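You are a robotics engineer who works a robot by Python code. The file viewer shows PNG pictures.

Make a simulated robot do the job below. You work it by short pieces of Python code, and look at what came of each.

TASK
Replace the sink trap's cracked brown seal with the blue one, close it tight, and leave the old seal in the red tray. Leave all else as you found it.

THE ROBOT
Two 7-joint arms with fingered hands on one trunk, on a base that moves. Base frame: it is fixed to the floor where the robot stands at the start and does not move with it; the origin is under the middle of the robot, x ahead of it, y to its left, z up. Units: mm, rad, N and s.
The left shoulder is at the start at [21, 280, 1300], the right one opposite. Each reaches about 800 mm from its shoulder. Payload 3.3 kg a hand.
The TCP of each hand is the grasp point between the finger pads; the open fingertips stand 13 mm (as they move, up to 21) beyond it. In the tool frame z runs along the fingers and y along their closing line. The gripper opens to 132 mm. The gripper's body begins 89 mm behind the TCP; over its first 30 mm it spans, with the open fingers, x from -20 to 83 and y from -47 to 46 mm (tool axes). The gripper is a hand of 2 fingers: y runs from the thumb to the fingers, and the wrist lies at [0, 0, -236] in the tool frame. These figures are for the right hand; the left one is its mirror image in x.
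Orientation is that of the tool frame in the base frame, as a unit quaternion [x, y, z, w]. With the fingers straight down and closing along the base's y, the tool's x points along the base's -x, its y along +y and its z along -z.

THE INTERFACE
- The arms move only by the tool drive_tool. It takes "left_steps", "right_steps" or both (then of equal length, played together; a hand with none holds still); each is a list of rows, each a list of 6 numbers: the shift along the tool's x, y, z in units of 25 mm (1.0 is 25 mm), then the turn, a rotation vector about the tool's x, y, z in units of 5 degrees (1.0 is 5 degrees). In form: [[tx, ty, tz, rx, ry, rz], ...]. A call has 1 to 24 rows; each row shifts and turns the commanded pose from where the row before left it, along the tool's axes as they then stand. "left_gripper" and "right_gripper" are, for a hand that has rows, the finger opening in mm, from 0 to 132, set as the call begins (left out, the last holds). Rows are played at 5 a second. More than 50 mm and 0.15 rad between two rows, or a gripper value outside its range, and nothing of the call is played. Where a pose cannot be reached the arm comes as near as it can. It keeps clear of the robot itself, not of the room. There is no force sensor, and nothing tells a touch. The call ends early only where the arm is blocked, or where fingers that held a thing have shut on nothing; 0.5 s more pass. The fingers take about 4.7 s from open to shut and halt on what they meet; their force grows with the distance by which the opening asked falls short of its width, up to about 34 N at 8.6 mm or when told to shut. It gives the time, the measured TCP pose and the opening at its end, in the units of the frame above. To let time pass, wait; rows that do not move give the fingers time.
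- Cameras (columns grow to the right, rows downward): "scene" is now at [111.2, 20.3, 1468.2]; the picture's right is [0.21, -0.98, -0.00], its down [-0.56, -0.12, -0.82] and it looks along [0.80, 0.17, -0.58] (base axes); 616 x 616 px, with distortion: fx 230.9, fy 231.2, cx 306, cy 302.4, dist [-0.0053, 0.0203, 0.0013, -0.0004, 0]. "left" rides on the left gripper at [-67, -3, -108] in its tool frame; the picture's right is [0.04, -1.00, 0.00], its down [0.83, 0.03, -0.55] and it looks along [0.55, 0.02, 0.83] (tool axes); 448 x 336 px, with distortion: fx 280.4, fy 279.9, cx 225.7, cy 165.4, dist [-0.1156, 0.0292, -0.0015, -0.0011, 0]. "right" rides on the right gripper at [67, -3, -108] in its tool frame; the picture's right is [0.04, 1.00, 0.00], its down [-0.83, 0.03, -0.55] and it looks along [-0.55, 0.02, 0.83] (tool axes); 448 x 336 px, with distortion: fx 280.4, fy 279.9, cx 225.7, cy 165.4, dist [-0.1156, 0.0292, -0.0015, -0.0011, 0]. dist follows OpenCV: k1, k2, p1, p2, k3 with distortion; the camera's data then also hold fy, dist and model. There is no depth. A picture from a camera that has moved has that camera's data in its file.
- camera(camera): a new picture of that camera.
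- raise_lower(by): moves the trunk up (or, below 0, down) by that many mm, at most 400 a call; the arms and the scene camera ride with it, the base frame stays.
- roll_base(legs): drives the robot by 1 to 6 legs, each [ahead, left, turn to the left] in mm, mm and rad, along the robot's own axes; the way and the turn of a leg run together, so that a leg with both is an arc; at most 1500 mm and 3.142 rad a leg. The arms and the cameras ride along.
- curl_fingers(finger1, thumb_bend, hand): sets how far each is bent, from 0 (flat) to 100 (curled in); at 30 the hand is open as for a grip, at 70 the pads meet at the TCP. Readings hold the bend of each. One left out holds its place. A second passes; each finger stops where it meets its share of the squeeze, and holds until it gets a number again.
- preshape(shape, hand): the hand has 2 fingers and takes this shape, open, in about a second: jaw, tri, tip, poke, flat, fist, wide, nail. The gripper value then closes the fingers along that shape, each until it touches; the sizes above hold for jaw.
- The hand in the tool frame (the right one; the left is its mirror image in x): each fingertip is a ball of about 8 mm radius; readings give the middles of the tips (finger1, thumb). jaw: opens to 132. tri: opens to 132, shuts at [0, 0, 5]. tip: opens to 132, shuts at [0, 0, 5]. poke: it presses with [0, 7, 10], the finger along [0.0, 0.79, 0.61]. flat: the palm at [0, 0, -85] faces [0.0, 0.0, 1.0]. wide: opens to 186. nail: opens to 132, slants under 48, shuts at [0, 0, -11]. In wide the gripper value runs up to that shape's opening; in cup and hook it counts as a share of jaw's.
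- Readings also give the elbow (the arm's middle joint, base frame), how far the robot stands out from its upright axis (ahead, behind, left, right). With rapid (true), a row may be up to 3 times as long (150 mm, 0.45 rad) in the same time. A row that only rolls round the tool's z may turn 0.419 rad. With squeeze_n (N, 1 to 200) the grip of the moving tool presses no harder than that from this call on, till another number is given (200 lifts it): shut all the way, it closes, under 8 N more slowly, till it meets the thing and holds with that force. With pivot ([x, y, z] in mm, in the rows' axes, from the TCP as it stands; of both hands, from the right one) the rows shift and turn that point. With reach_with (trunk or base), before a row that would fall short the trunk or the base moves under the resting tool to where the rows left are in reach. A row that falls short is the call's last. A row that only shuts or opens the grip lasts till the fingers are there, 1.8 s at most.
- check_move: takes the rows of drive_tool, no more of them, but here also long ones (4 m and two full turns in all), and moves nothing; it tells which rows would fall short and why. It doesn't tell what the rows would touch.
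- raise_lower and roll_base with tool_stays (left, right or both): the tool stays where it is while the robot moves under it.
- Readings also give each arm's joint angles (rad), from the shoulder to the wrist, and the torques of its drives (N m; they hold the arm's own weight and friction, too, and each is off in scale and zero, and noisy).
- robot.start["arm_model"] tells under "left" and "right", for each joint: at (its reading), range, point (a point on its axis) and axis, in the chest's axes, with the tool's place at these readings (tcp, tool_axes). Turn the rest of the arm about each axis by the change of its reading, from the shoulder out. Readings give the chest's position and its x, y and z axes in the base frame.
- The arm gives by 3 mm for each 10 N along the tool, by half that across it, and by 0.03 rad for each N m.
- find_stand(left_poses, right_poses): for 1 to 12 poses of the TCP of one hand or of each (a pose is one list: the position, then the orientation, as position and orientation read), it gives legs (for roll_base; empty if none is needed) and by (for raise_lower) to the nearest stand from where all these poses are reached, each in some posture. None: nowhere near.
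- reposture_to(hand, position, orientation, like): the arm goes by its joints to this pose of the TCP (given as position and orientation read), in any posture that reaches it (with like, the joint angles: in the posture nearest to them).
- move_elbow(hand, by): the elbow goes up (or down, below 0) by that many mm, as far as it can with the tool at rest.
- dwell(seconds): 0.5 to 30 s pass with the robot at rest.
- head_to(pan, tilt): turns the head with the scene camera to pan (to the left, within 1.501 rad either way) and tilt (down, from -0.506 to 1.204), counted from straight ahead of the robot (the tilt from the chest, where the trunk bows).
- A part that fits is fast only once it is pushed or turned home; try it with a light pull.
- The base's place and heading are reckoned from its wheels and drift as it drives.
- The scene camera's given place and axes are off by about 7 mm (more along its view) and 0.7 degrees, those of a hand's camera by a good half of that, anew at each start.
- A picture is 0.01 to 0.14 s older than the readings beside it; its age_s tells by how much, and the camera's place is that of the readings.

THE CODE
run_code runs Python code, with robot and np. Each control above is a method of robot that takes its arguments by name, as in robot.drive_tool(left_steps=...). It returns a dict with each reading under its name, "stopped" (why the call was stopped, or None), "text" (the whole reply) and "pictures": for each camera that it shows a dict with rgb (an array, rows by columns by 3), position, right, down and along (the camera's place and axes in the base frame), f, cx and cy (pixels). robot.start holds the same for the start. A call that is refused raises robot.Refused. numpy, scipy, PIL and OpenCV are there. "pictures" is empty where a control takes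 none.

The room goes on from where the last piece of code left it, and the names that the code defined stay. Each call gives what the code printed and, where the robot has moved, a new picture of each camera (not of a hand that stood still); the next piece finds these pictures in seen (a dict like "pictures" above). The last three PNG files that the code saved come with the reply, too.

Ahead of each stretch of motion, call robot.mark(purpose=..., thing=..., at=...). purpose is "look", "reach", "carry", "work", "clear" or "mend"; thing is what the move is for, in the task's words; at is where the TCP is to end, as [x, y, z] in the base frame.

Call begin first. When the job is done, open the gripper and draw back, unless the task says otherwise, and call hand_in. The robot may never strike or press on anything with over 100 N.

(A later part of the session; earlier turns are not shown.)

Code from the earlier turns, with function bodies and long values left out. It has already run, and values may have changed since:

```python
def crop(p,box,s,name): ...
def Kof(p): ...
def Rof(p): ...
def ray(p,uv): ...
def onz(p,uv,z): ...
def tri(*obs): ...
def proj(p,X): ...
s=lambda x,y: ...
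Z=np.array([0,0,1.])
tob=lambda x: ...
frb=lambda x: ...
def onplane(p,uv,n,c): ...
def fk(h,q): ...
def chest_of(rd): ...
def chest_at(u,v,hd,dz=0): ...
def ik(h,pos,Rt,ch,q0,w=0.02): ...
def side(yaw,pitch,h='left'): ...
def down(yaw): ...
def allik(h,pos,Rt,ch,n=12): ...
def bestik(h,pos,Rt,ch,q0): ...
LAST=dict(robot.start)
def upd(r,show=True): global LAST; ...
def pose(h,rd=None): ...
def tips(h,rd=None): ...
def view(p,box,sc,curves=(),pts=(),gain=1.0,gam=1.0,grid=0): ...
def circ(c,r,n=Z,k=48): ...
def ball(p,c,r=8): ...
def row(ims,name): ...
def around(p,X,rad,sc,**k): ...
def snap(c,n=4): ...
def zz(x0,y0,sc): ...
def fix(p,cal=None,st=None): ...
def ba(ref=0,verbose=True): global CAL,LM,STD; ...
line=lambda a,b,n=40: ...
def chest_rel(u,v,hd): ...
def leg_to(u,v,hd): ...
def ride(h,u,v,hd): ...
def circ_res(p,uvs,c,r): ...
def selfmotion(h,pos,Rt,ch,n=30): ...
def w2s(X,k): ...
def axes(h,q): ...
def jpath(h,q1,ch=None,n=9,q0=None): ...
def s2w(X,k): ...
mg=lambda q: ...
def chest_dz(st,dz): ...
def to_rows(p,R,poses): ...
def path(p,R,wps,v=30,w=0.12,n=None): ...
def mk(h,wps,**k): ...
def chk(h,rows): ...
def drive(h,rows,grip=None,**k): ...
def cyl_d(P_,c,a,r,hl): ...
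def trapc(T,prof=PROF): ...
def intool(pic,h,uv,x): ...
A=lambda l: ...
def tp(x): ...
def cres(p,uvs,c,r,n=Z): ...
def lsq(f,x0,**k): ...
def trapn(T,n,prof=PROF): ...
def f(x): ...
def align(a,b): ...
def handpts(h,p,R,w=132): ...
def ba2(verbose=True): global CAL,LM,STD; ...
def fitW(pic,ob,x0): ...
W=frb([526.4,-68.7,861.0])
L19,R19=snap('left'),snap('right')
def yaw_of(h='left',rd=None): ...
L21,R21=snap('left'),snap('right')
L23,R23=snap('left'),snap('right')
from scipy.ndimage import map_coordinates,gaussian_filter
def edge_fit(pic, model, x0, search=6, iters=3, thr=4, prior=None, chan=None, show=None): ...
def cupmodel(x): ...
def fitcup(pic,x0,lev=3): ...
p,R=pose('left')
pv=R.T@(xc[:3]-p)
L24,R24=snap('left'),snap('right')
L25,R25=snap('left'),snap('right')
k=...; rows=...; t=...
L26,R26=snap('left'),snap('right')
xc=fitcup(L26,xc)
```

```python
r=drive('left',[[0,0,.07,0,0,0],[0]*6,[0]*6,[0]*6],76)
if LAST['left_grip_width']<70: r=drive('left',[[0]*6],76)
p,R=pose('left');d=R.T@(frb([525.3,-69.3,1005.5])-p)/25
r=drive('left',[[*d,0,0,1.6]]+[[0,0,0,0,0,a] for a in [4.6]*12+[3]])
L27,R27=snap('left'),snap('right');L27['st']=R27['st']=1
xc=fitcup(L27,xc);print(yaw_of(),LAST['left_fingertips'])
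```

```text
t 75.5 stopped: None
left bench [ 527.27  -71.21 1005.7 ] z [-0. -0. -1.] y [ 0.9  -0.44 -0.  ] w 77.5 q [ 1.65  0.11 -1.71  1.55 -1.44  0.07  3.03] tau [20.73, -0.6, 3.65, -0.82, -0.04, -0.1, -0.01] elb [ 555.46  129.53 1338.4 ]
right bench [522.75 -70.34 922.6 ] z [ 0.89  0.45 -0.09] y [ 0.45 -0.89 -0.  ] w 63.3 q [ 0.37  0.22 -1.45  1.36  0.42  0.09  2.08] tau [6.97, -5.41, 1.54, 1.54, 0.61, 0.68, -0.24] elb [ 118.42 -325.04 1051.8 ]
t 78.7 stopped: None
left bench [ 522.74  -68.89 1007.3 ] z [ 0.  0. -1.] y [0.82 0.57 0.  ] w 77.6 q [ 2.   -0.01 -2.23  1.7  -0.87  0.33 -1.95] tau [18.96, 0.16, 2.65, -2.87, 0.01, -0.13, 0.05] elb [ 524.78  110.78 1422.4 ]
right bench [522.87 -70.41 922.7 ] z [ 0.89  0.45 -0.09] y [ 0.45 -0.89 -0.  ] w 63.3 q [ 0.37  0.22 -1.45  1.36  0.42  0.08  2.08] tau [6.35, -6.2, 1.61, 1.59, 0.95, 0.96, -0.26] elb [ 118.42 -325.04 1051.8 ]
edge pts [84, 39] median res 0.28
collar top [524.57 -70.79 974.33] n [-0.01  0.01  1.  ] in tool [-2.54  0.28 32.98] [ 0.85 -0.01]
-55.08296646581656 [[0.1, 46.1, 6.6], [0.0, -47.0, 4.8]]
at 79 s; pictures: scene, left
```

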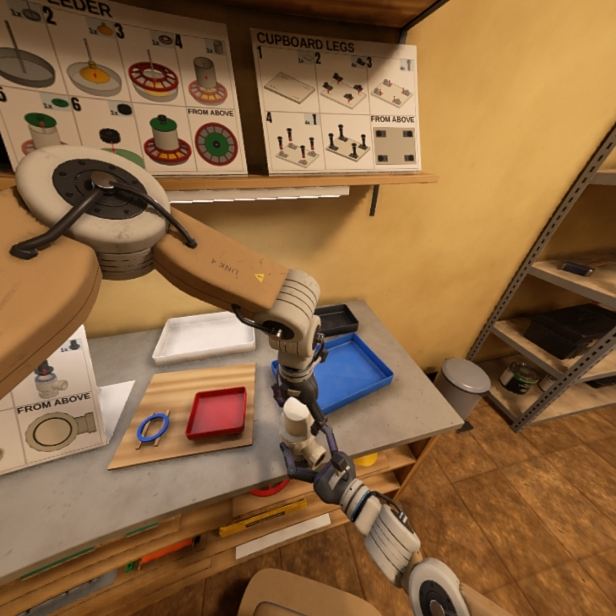

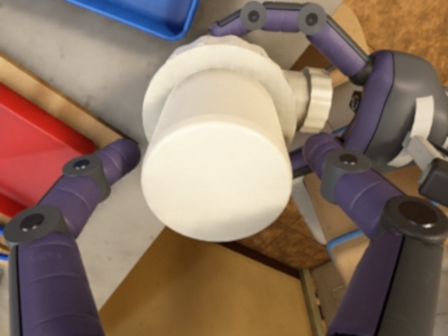

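```python
r=drive('left',[[-2.2/25,.6/25,0,0,0,0]])
r=drive('left',[[0]*6]*2,0)
print(LAST['left_fingertips'])
r=drive('left',[[0,0,-3.0/25/12,0,0,-1.7]]*12)
print(yaw_of())
L28,R28=snap('left'),snap('right');L28['st']=R28['st']=1
xc=fitcup(L28,xc)
row([view(R27,(100,0,360,336),2.5),view(R28,(100,0,360,336),2.5)],'a.png')
```

```text
t 79.3 stopped: None
left bench [ 523.67  -70.28 1005.6 ] z [ 0.  0. -1.] y [0.82 0.58 0.  ] w 77.6 q [ 2.   -0.01 -2.23  1.69 -0.87  0.34 -1.95] tau [19.19, 0.88, 2.51, -2.91, 0.01, -0.17, 0.01] elb [ 523.24  106.79 1420.  ]
right bench [522.87 -70.41 922.7 ] z [ 0.89  0.45 -0.09] y [ 0.45 -0.89 -0.  ] w 63.3 q [ 0.37  0.22 -1.45  1.36  0.42  0.08  2.08] tau [6.72, -5.78, 1.83, 2.16, 0.91, 0.77, -0.18] elb [ 118.42 -325.04 1051.8 ]
t 81.1 stopped: None
left bench [ 523.63  -70.5  1005.2 ] z [ 0.  0. -1.] y [0.82 0.57 0.  ] w 52.7 q [ 1.99 -0.01 -2.23  1.69 -0.87  0.34 -1.95] tau [21.13, 0.23, 3.25, -3.26, -0.01, -0.36, 0.12] elb [ 523.24  106.79 1420.  ]
right bench [522.97 -70.38 922.7 ] z [ 0.89  0.45 -0.09] y [ 0.45 -0.89 -0.01] w 63.3 q [ 0.37  0.22 -1.45  1.36  0.42  0.09  2.08] tau [6.72, -5.18, 1.53, 1.55, 0.67, 0.9, -0.18] elb [ 118.42 -325.04 1051.8 ]
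[[0.5, 35.9, 4.6], [-0.2, -34.0, 2.7]]
t 83.8 stopped: None
left bench [ 524.47  -70.88 1007.8 ] z [ 0.01  0.   -1.  ] y [-0.73  0.68 -0.  ] w 52.7 q [ 1.81  0.08 -1.95  1.64 -1.2   0.21 -0.3 ] tau [23.15, -0.19, 4.69, -2.64, 0.09, -0.6, 0.02] elb [ 548.59  120.23 1378.1 ]
right bench [523.12 -70.55 923.1 ] z [ 0.89  0.45 -0.09] y [ 0.45 -0.89 -0.01] w 63.3 q [ 0.37  0.23 -1.45  1.37  0.42  0.09  2.08] tau [5.89, -5.66, 0.82, 0.59, 0.17, 0.54, -0.24] elb [ 122.24 -327.78 1050.3 ]
47.123411966380786
edge pts [67, 35] median res 0.29
collar top [524.32 -70.92 977.76] n [0.01 0.   1.  ] in tool [ 0.29  0.19 30.04] [-0.82 -0.38]
at 84 s; pictures: scene, left, a.png
```

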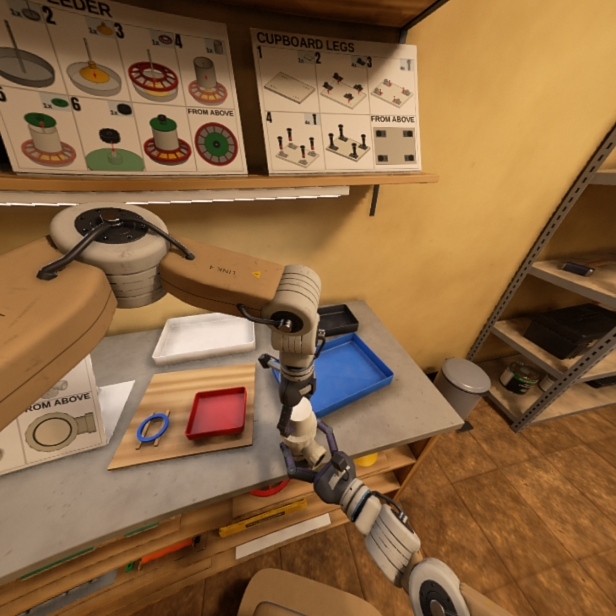

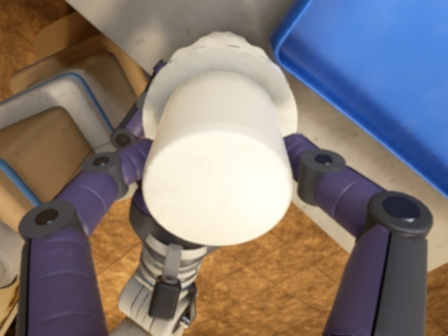

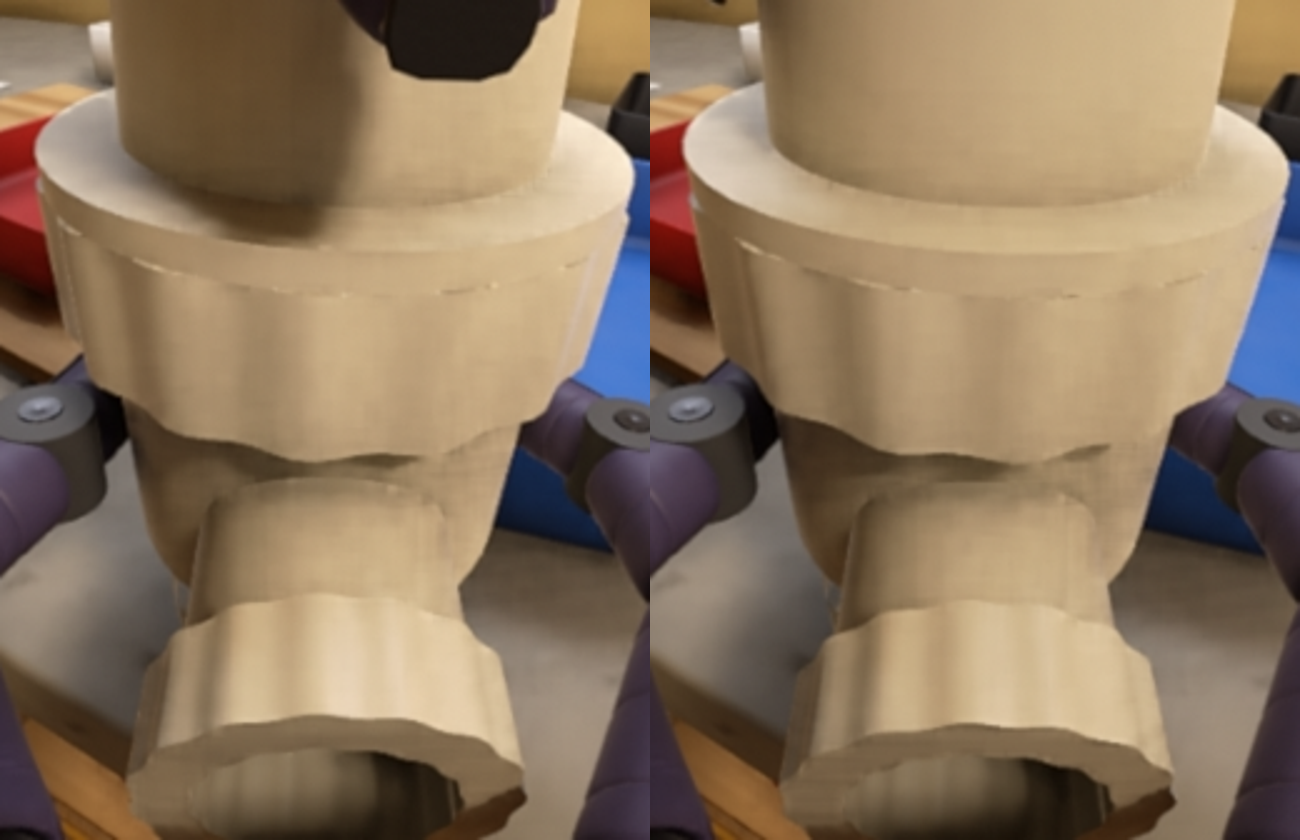

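```python
r=drive('left',[[0,0,-1.2/25/11,0,0,-1.7]]*11)
print(yaw_of())
L29,R29=snap('left'),snap('right');L29['st']=R29['st']=1
xc=fitcup(L29,xc)
row([view(R28,(100,0,360,336),2.5),view(R29,(100,0,360,336),2.5)],'a.png')
def taus(n=8):
    rs=[robot.camera(camera='left') for i in range(n)]
    return np.mean([r['left_joint torques'] for r in rs],0),np.mean([r['right_joint torques'] for r in rs],0)
print(taus())
```

```text
t 86.3 stopped: None
left bench [ 525.06  -71.13 1007.5 ] z [ 0. -0. -1.] y [-0.64 -0.77 -0.  ] w 52.7 q [ 1.79  0.09 -1.91  1.62 -1.24  0.19  1.31] tau [23.58, -0.6, 4.4, -2.31, 0.44, -0.49, 0.15] elb [ 549.8   121.42 1375.6 ]
right bench [523.27 -70.71 922.9 ] z [ 0.89  0.45 -0.09] y [ 0.45 -0.89 -0.01] w 63.3 q [ 0.37  0.23 -1.45  1.37  0.42  0.08  2.09] tau [5.85, -5.92, 0.38, 1.56, -0.2, 0.59, -0.32] elb [ 116.11 -326.76 1050.  ]
140.5788043656965
edge pts [76, 40] median res 0.23
collar top [525.2  -69.28 976.34] n [ 0.01 -0.03  1.  ] in tool [-1.12 -1.49 31.16] [1.54 0.87]
Traceback (most recent call last):
  File "code59", line 10, in <module>
    print(taus())
          ~~~~^^
  File "code59", line 9, in taus
    return np.mean([r['left_joint torques'] for r in rs],0),np.mean([r['right_joint torques'] for r in rs],0)
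                    ~^^^^^^^^^^^^^^^^^^^^^^
KeyError: 'left_joint torques'
at 86 s; pictures: scene, left, a.png
```

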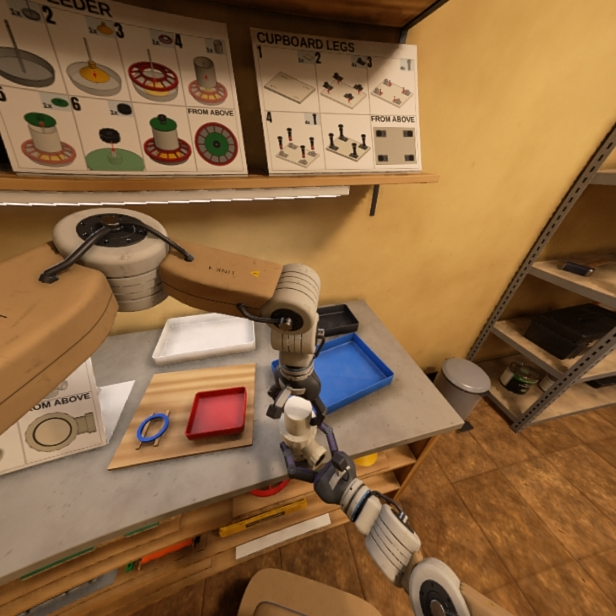

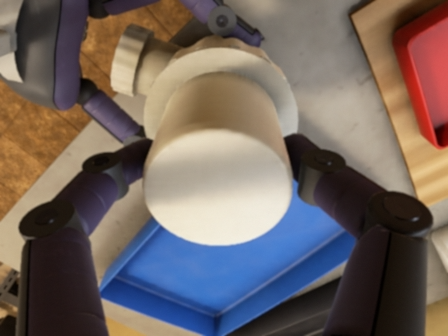

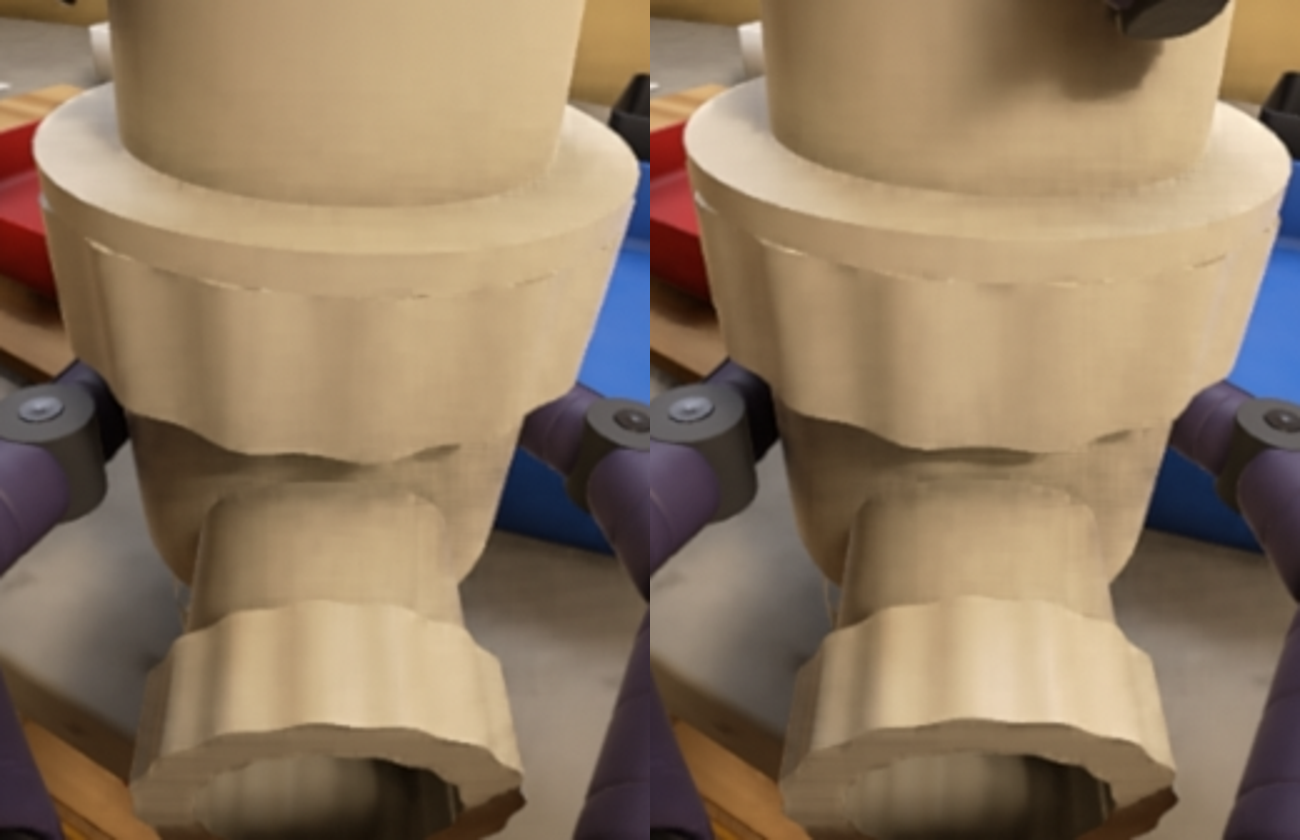

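```python
r=drive('left',[[0,0,-1.0/25/11,0,0,-1.7]]*11)
print(yaw_of())
L30,R30=snap('left'),snap('right');L30['st']=R30['st']=1
xc=fitcup(L30,xc)
row([view(R29,(100,0,360,336),2.5),view(R30,(100,0,360,336),2.5)],'a.png')
```

```text
t 89.0 stopped: None
left bench [ 524.71  -71.34 1009.1 ] z [ 0.    0.01 -1.  ] y [ 0.81 -0.58  0.  ] w 52.7 q [ 1.76  0.09 -1.86  1.61 -1.29  0.17  2.93] tau [23.94, -0.05, 4.68, -2.28, 0.19, -0.56, 0.01] elb [ 553.35  123.91 1365.6 ]
right bench [523.16 -70.33 923.3 ] z [ 0.89  0.45 -0.09] y [ 0.45 -0.89 -0.01] w 63.3 q [ 0.37  0.22 -1.45  1.36  0.42  0.09  2.09] tau [5.04, -5.2, 0.03, 1.23, -0.29, 0.41, -0.2] elb [ 120.9  -327.13 1048.8 ]
-125.66185097577342
edge pts [78, 35] median res 0.34
collar top [523.47 -71.07 977.09] n [0.02 0.01 1.  ] in tool [-0.71 -1.16 32.01] [1.62 0.77]
at 89 s; pictures: scene, left, a.png
```

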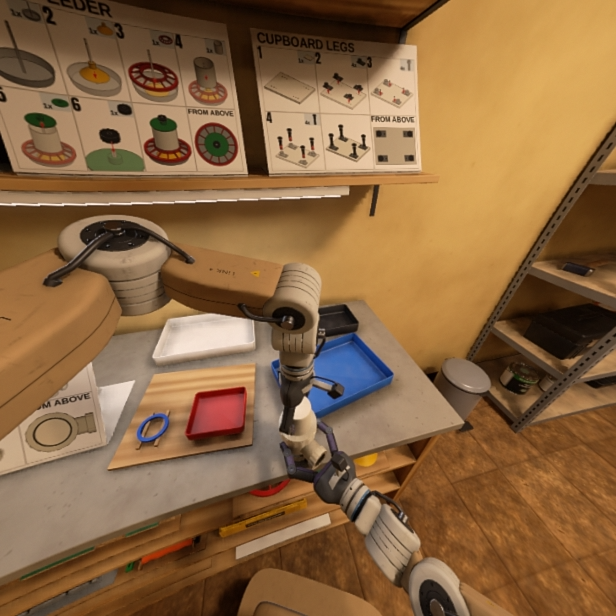

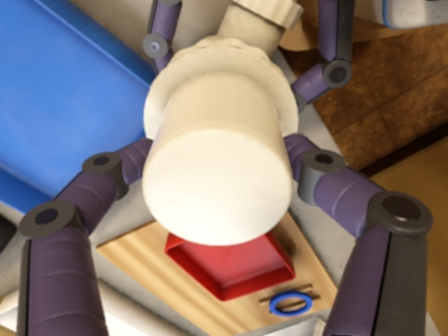

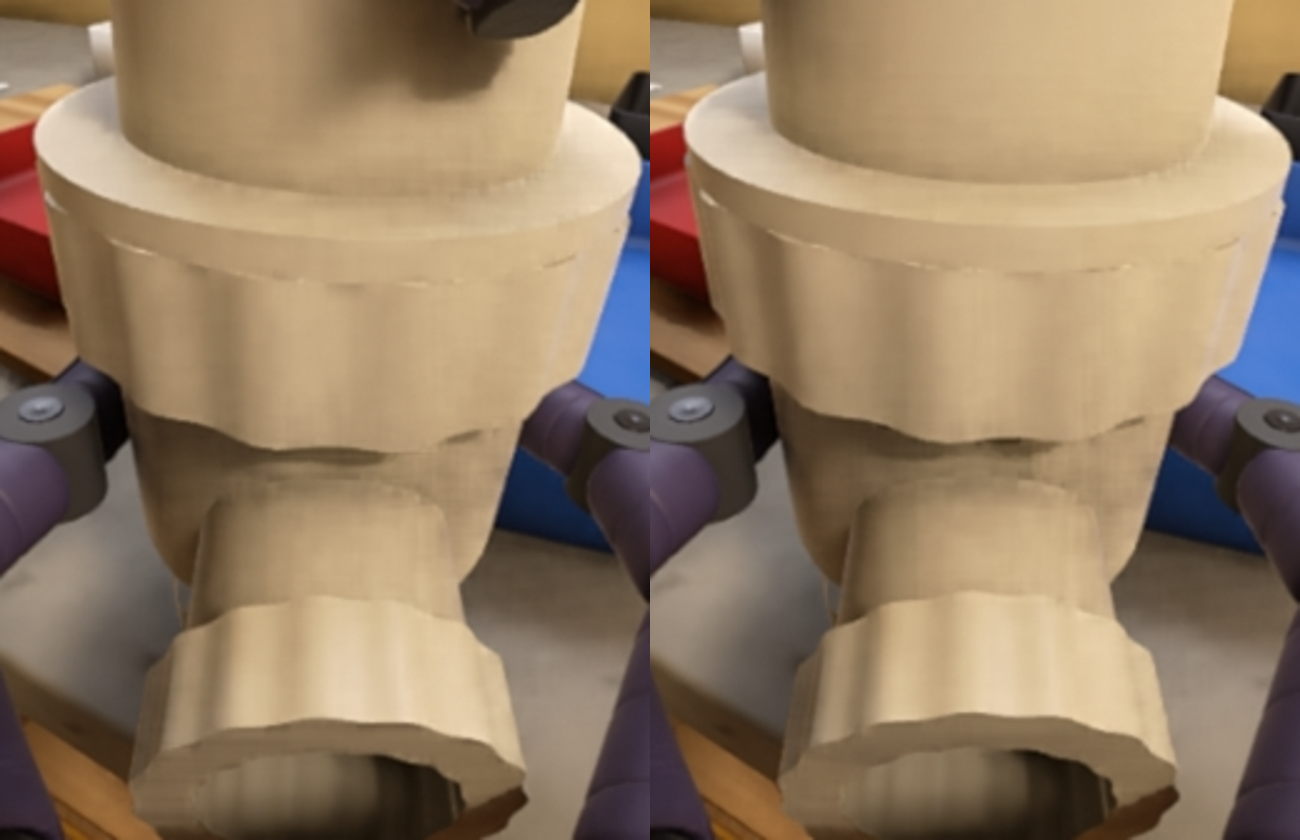

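```python
r=drive('left',[[0,0,.09,0,0,0],[0]*6,[0]*6,[0]*6],74)
if LAST['left_grip_width']<68: r=drive('left',[[0]*6],74)
r=drive('left',[[0,0,0,0,0,a] for a in [3]+[4.6]*13+[3]])
L31,R31=snap('left'),snap('right');L31['st']=R31['st']=1
xc=fitcup(L31,xc);print(yaw_of())
p,R=pose('left');o,n=tp(xc);e=R.T@(o+25*n-p)+[0,.3,0];print(e)
if np.linalg.norm(e[:2])>1.5: r=drive('left',[[e[0]/25,e[1]/25,0,0,0,0]])
r=drive('left',[[0]*6]*2,0)
r=drive('left',[[0,0,-3.0/25/12,0,0,-1.7]]*12)
print(yaw_of())
L32,R32=snap('left'),snap('right');L32['st']=R32['st']=1
xc=fitcup(L32,xc)
row([view(R31,(100,0,360,336),2.5),view(R32,(100,0,360,336),2.5)],'a.png')
```

```text
t 90.1 stopped: None
left bench [ 524.31  -71.76 1009.2 ] z [ 0.01  0.   -1.  ] y [ 0.81 -0.59  0.  ] w 74.2 q [ 1.76  0.09 -1.86  1.61 -1.29  0.17  2.93] tau [20.1, -0.18, 3.59, -1.68, -0.02, -0.09, -0.01] elb [ 553.35  123.91 1365.6 ]
right bench [522.79 -70.12 922.8 ] z [ 0.89  0.45 -0.09] y [ 0.45 -0.89 -0.01] w 63.3 q [ 0.37  0.22 -1.45  1.36  0.42  0.09  2.08] tau [6.21, -4.9, 1.52, 1.92, 0.45, 0.82, -0.22] elb [ 120.9  -327.13 1048.8 ]
t 93.6 stopped: None
left bench [ 523.15  -71.37 1008.1 ] z [ 0. -0. -1.] y [ 1.   -0.09  0.  ] w 74.2 q [ 2.05 -0.04 -2.3   1.71 -0.78  0.37 -2.61] tau [19.87, 1.13, 2.69, -3.24, -0.03, -0.06, -0.06] elb [ 517.87  103.03 1434.3 ]
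right bench [522.6  -70.18 922.9 ] z [ 0.89  0.45 -0.09] y [ 0.45 -0.89 -0.01] w 63.3 q [ 0.37  0.22 -1.45  1.36  0.42  0.08  2.08] tau [6.44, -5.15, 1.46, 2.43, 0.85, 0.79, -0.21] elb [ 120.9  -327.13 1048.8 ]
edge pts [87, 36] median res 0.26
collar top [523.66 -69.36 977.54] n [-0.    0.02  1.  ] in tool [ 2.07  0.18 30.56] [0.97 0.09]
-95.2359001070991
[2.49 0.52 5.57]
t 94.1 stopped: None
left bench [ 526.97  -69.11 1008.4 ] z [ 0. -0. -1.] y [ 1.   -0.09  0.  ] w 74.2 q [ 2.05 -0.04 -2.3   1.71 -0.78  0.36 -2.61] tau [19.83, 0.65, 2.49, -2.88, 0.0, -0.18, 0.03] elb [ 518.09  103.72 1434.8 ]
right bench [522.6  -70.18 922.9 ] z [ 0.89  0.45 -0.09] y [ 0.45 -0.89 -0.01] w 63.3 q [ 0.37  0.22 -1.45  1.36  0.42  0.08  2.08] tau [6.97, -5.19, 1.96, 2.13, 0.82, 0.93, -0.17] elb [ 120.9  -327.13 1048.8 ]
t 95.7 stopped: None
left bench [ 526.69  -69.2  1008.1 ] z [ 0. -0. -1.] y [ 1.   -0.09  0.  ] w 52.4 q [ 2.04 -0.04 -2.3   1.71 -0.78  0.36 -2.61] tau [21.09, 0.43, 2.57, -2.99, -0.11, -0.4, -0.03] elb [ 519.55  106.23 1432.4 ]
right bench [522.89 -70.1  923.  ] z [ 0.89  0.45 -0.09] y [ 0.45 -0.89 -0.01] w 63.3 q [ 0.37  0.22 -1.45  1.36  0.42  0.08  2.08] tau [6.22, -5.61, 1.53, 1.63, 0.68, 0.84, -0.31] elb [ 120.9  -327.13 1048.8 ]
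t 98.7 stopped: None
left bench [ 526.49  -68.52 1010.5 ] z [ 0.01 -0.01 -1.  ] y [-0.12  0.99 -0.01] w 52.3 q [ 1.87  0.07 -2.02  1.67 -1.12  0.25 -0.97] tau [21.58, 0.15, 3.29, -2.43, -0.29, -0.19, 0.02] elb [ 543.4   120.17 1391.6 ]
right bench [522.91 -69.46 925.4 ] z [ 0.89  0.46 -0.09] y [ 0.46 -0.89 -0.  ] w 63.3 q [ 0.37  0.22 -1.45  1.37  0.42  0.08  2.08] tau [5.56, -3.86, 1.3, 0.95, 0.65, 0.22, -0.16] elb [ 120.9  -327.13 1048.8 ]
6.867660163524576
edge pts [74, 37] median res 0.29
collar top [527.33 -69.58 978.53] n [-0.02  0.01  1.  ] in tool [-0.57 -0.97 31.98] [0.88 0.24]
at 99 s; pictures: scene, right, left, a.png
```

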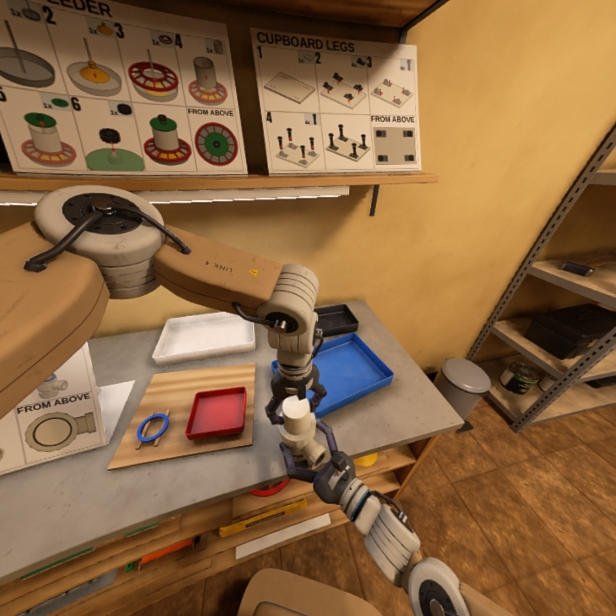

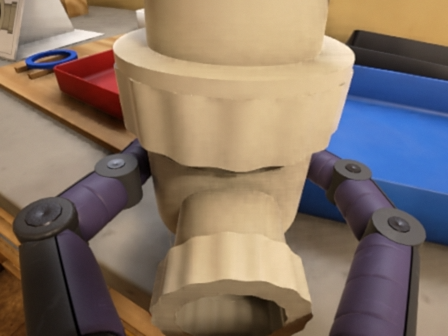

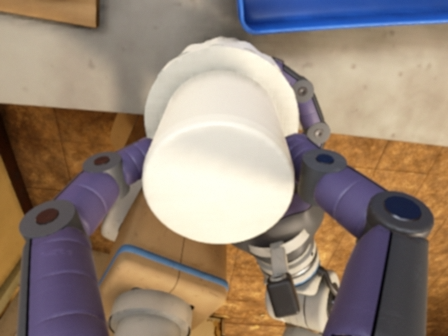

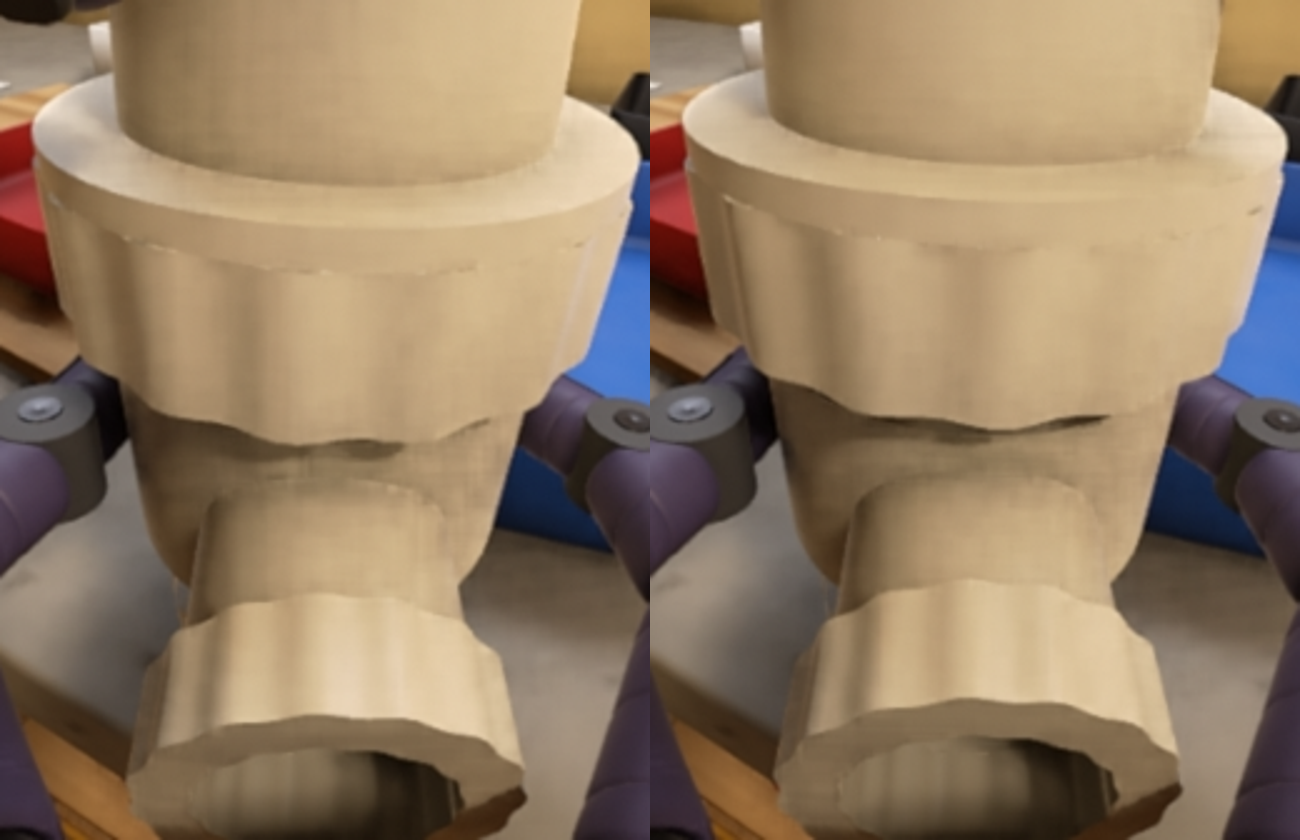

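```python
r=drive('left',[[0,0,-1.5/25/18,0,0,-1.7]]*18)
print(yaw_of())
L33,R33=snap('left'),snap('right');L33['st']=R33['st']=1
xc=fitcup(L33,xc)
row([view(R32,(100,0,360,336),2.5),view(R33,(100,0,360,336),2.5)],'a.png')
```

```text
t 102.8 stopped: None
left bench [ 524.94  -68.56 1012.2 ] z [ 0. -0. -1.] y [-0.34 -0.94  0.  ] w 52.3 q [ 1.83  0.1  -1.94  1.65 -1.2   0.21  1.67] tau [20.29, -0.81, 3.54, -2.0, -0.11, -0.04, -0.05] elb [ 547.42  124.58 1381.2 ]
right bench [522.73 -69.2  923.3 ] z [ 0.89  0.45 -0.09] y [ 0.45 -0.89 -0.01] w 63.2 q [ 0.37  0.22 -1.45  1.36  0.42  0.09  2.08] tau [6.22, -4.39, 1.51, 1.53, 0.82, 0.51, -0.27] elb [ 120.9  -327.13 1048.8 ]
160.16252633349143
edge pts [83, 42] median res 0.27
collar top [523.95 -66.97 980.83] n [ 0.02 -0.    1.  ] in tool [-1.63 -1.24 31.36] [1.22 0.06]
at 103 s; pictures: scene, left, a.png
```

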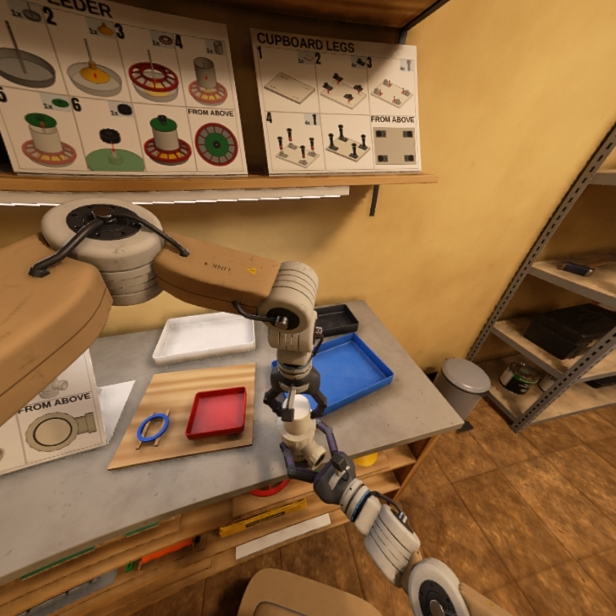

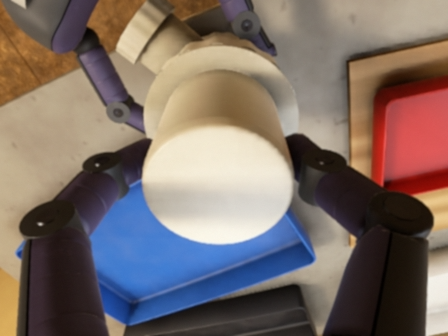

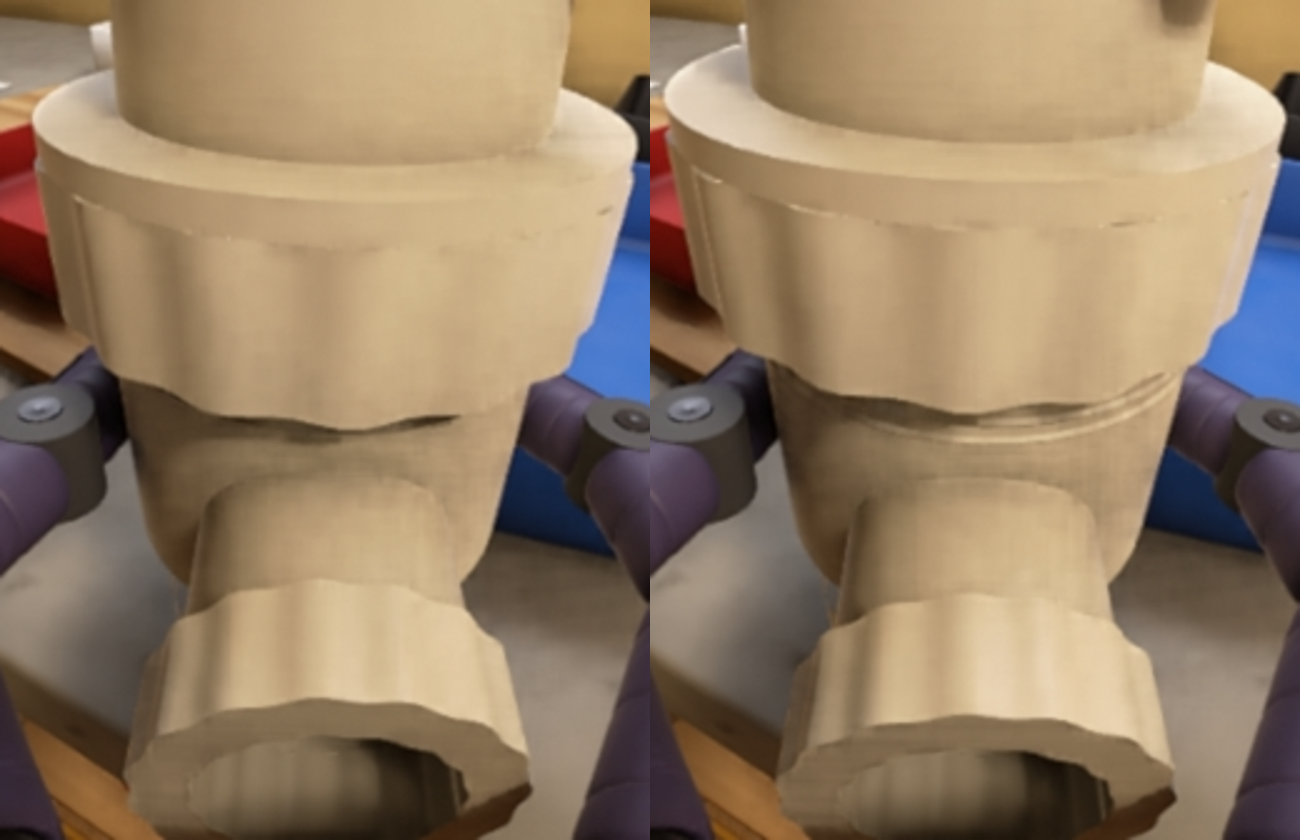

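```python
CUPOFF=pose('left')
robot.mark(purpose='carry',thing="sink trap's cup",at=frb([528,130,920]).tolist())
p,R=pose('left');d=R.T@frb([0,-1.2,0])/25
r=drive('left',[[d[0],d[1],-.12,0,0,0],[0,0,-.25,0,0,0],[0,0,-.4,0,0,0],[0,0,-.4,0,0,0]])
L34,R34=snap('left'),snap('right');L34['st']=R34['st']=1
xc=fitcup(L34,xc+[0,0,29,0,0])
view(R34,(0,0,448,336),3).save('a.png')
```

```text
t 104.1 stopped: None
left bench [ 526.01  -70.44 1041.3 ] z [ 0.   -0.01 -1.  ] y [-0.34 -0.94  0.  ] w 52.3 q [ 1.89  0.1  -1.9   1.66 -1.25  0.27  1.67] tau [20.95, -0.27, 3.48, -2.11, -0.12, -0.01, 0.0] elb [ 548.77  129.24 1400.4 ]
right bench [522.73 -69.2  923.4 ] z [ 0.89  0.45 -0.09] y [ 0.46 -0.89 -0.  ] w 63.2 q [ 0.37  0.22 -1.45  1.36  0.42  0.09  2.08] tau [6.14, -5.13, 1.97, 1.58, 0.76, 0.73, -0.23] elb [ 120.9  -327.13 1048.8 ]
edge pts [82, 44] median res 0.35
collar top [ 524.65  -67.9  1009.96] n [ 0.02 -0.01  1.  ] in tool [-2.32 -2.06 31.31] [1.44 0.2 ]
at 104 s; pictures: scene, left, a.png
```

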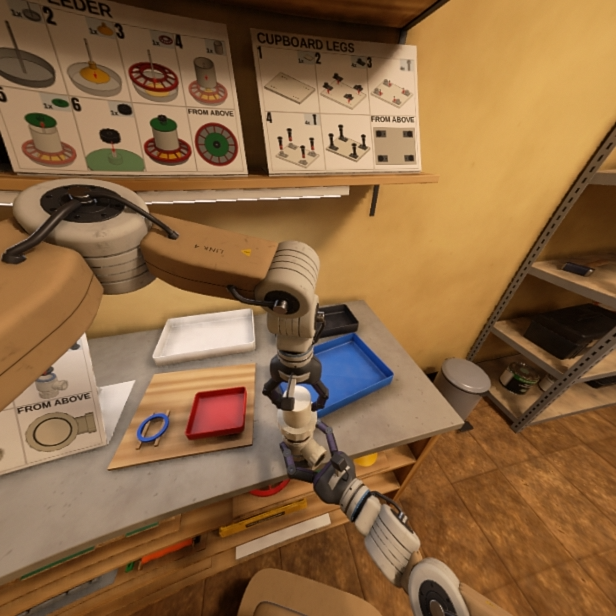

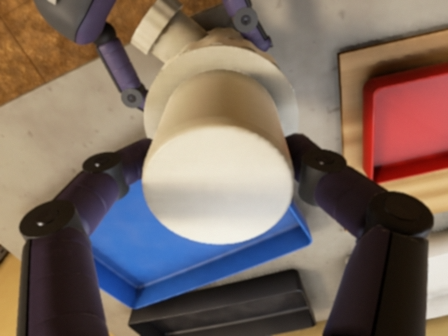

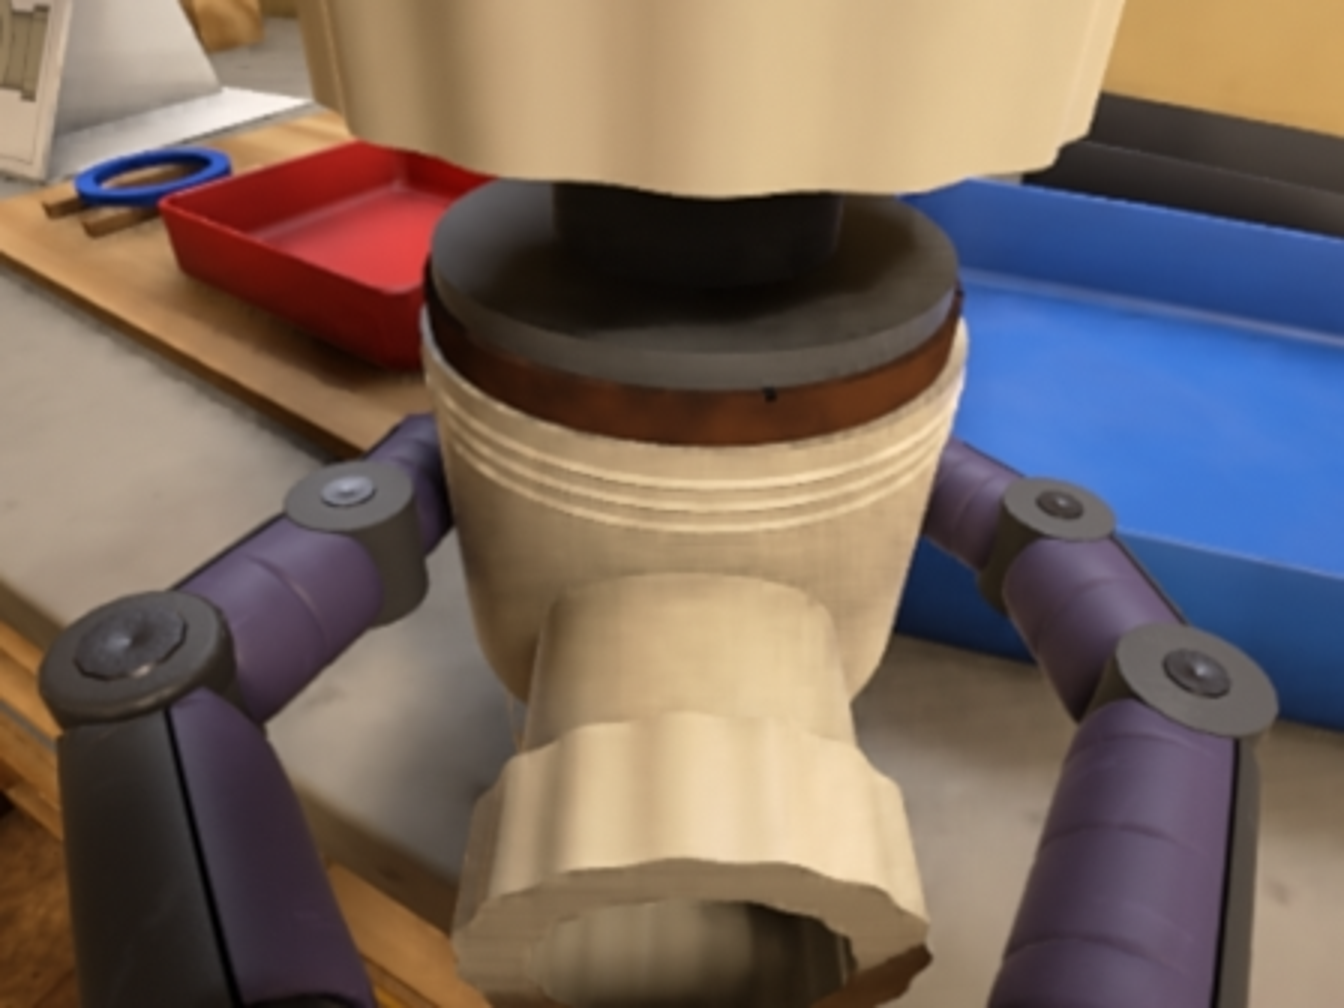

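```python
p,R=pose('left');off=p-xc[:3]
CP=frb([529,220,861.0]);Pc=CP+(27.6)*Z+off
print(tob(Pc))
rows=mk('left',[(p+58*Z,R),(frb([526,-25,1108]),R),(frb([528,60,1085]),R),(frb([529,170,1010]),R),(Pc+35*Z,R),(Pc+8*Z,R)],v=28)
t=robot.check_move(left_steps=rows)['text'];print(len(rows),t)
print([tob(a).round().tolist() for a,b in path(p,R,[(p+58*Z,R),(frb([526,-25,1108]),R),(frb([528,60,1085]),R),(frb([529,170,1010]),R),(Pc+35*Z,R),(Pc+8*Z,R)],v=28)])
if 'every row' in t:
    r=drive('left',rows)
L35,R35,S35=snap('left'),snap('right'),snap('scene');L35['st']=R35['st']=S35['st']=1
p,R=pose('left');xc=fitcup(L35,np.r_[p-off,0,0])
view(R35,(0,0,448,336),3,gam=.8).save('a.png')
view(fix(L35),(0,0,448,336),3,curves=[circ(xc[:3]*[1,1,0]+861*Z,42)]).save('b.png')
```

```text
[530.35 217.46 919.94]
16 every row is in reach
left fingertips at the last pose, as now bent (base frame): [[550.0, 34.0, 925.0], [590.0, 89.0, 926.0]]
[[526.0, -70.0, 1064.0], [526.0, -70.0, 1093.0], [526.0, -63.0, 1103.0], [526.0, -29.0, 1108.0], [526.0, -1.0, 1105.0], [527.0, 27.0, 1098.0], [528.0, 53.0, 1088.0], [528.0, 78.0, 1077.0], [528.0, 102.0, 1063.0], [529.0, 126.0, 1047.0], [529.0, 148.0, 1029.0], [529.0, 169.0, 1011.0], [530.0, 192.0, 991.0], [530.0, 213.0, 970.0], [530.0, 217.0, 945.0], [530.0, 217.0, 928.0]]
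t 108.5 stopped: None
left bench [529.28 216.37 930.2 ] z [ 0.01 -0.   -1.  ] y [-0.34 -0.94  0.  ] w 52.3 q [ 1.71  1.05 -2.2   2.29 -1.13 -0.28  1.28] tau [13.07, -1.85, 2.84, 0.46, -0.08, -0.11, 0.03] elb [ 548.71  395.7  1327.8 ]
right bench [523.46 -69.2  924.8 ] z [ 0.89  0.45 -0.09] y [ 0.45 -0.89 -0.01] w 63.2 q [ 0.38  0.23 -1.47  1.36  0.45  0.08  2.1 ] tau [6.65, -5.76, 1.94, 1.65, 0.79, 0.72, -0.22] elb [ 122.69 -330.04 1049.4 ]
edge pts [72, 42] median res 0.26
collar top [527.32 219.55 898.63] n [ 0.01 -0.01  1.  ] in tool [-3.14 -2.39 31.55] [1.32 0.4 ]
at 109 s; pictures: scene, left, a.png, b.png
```

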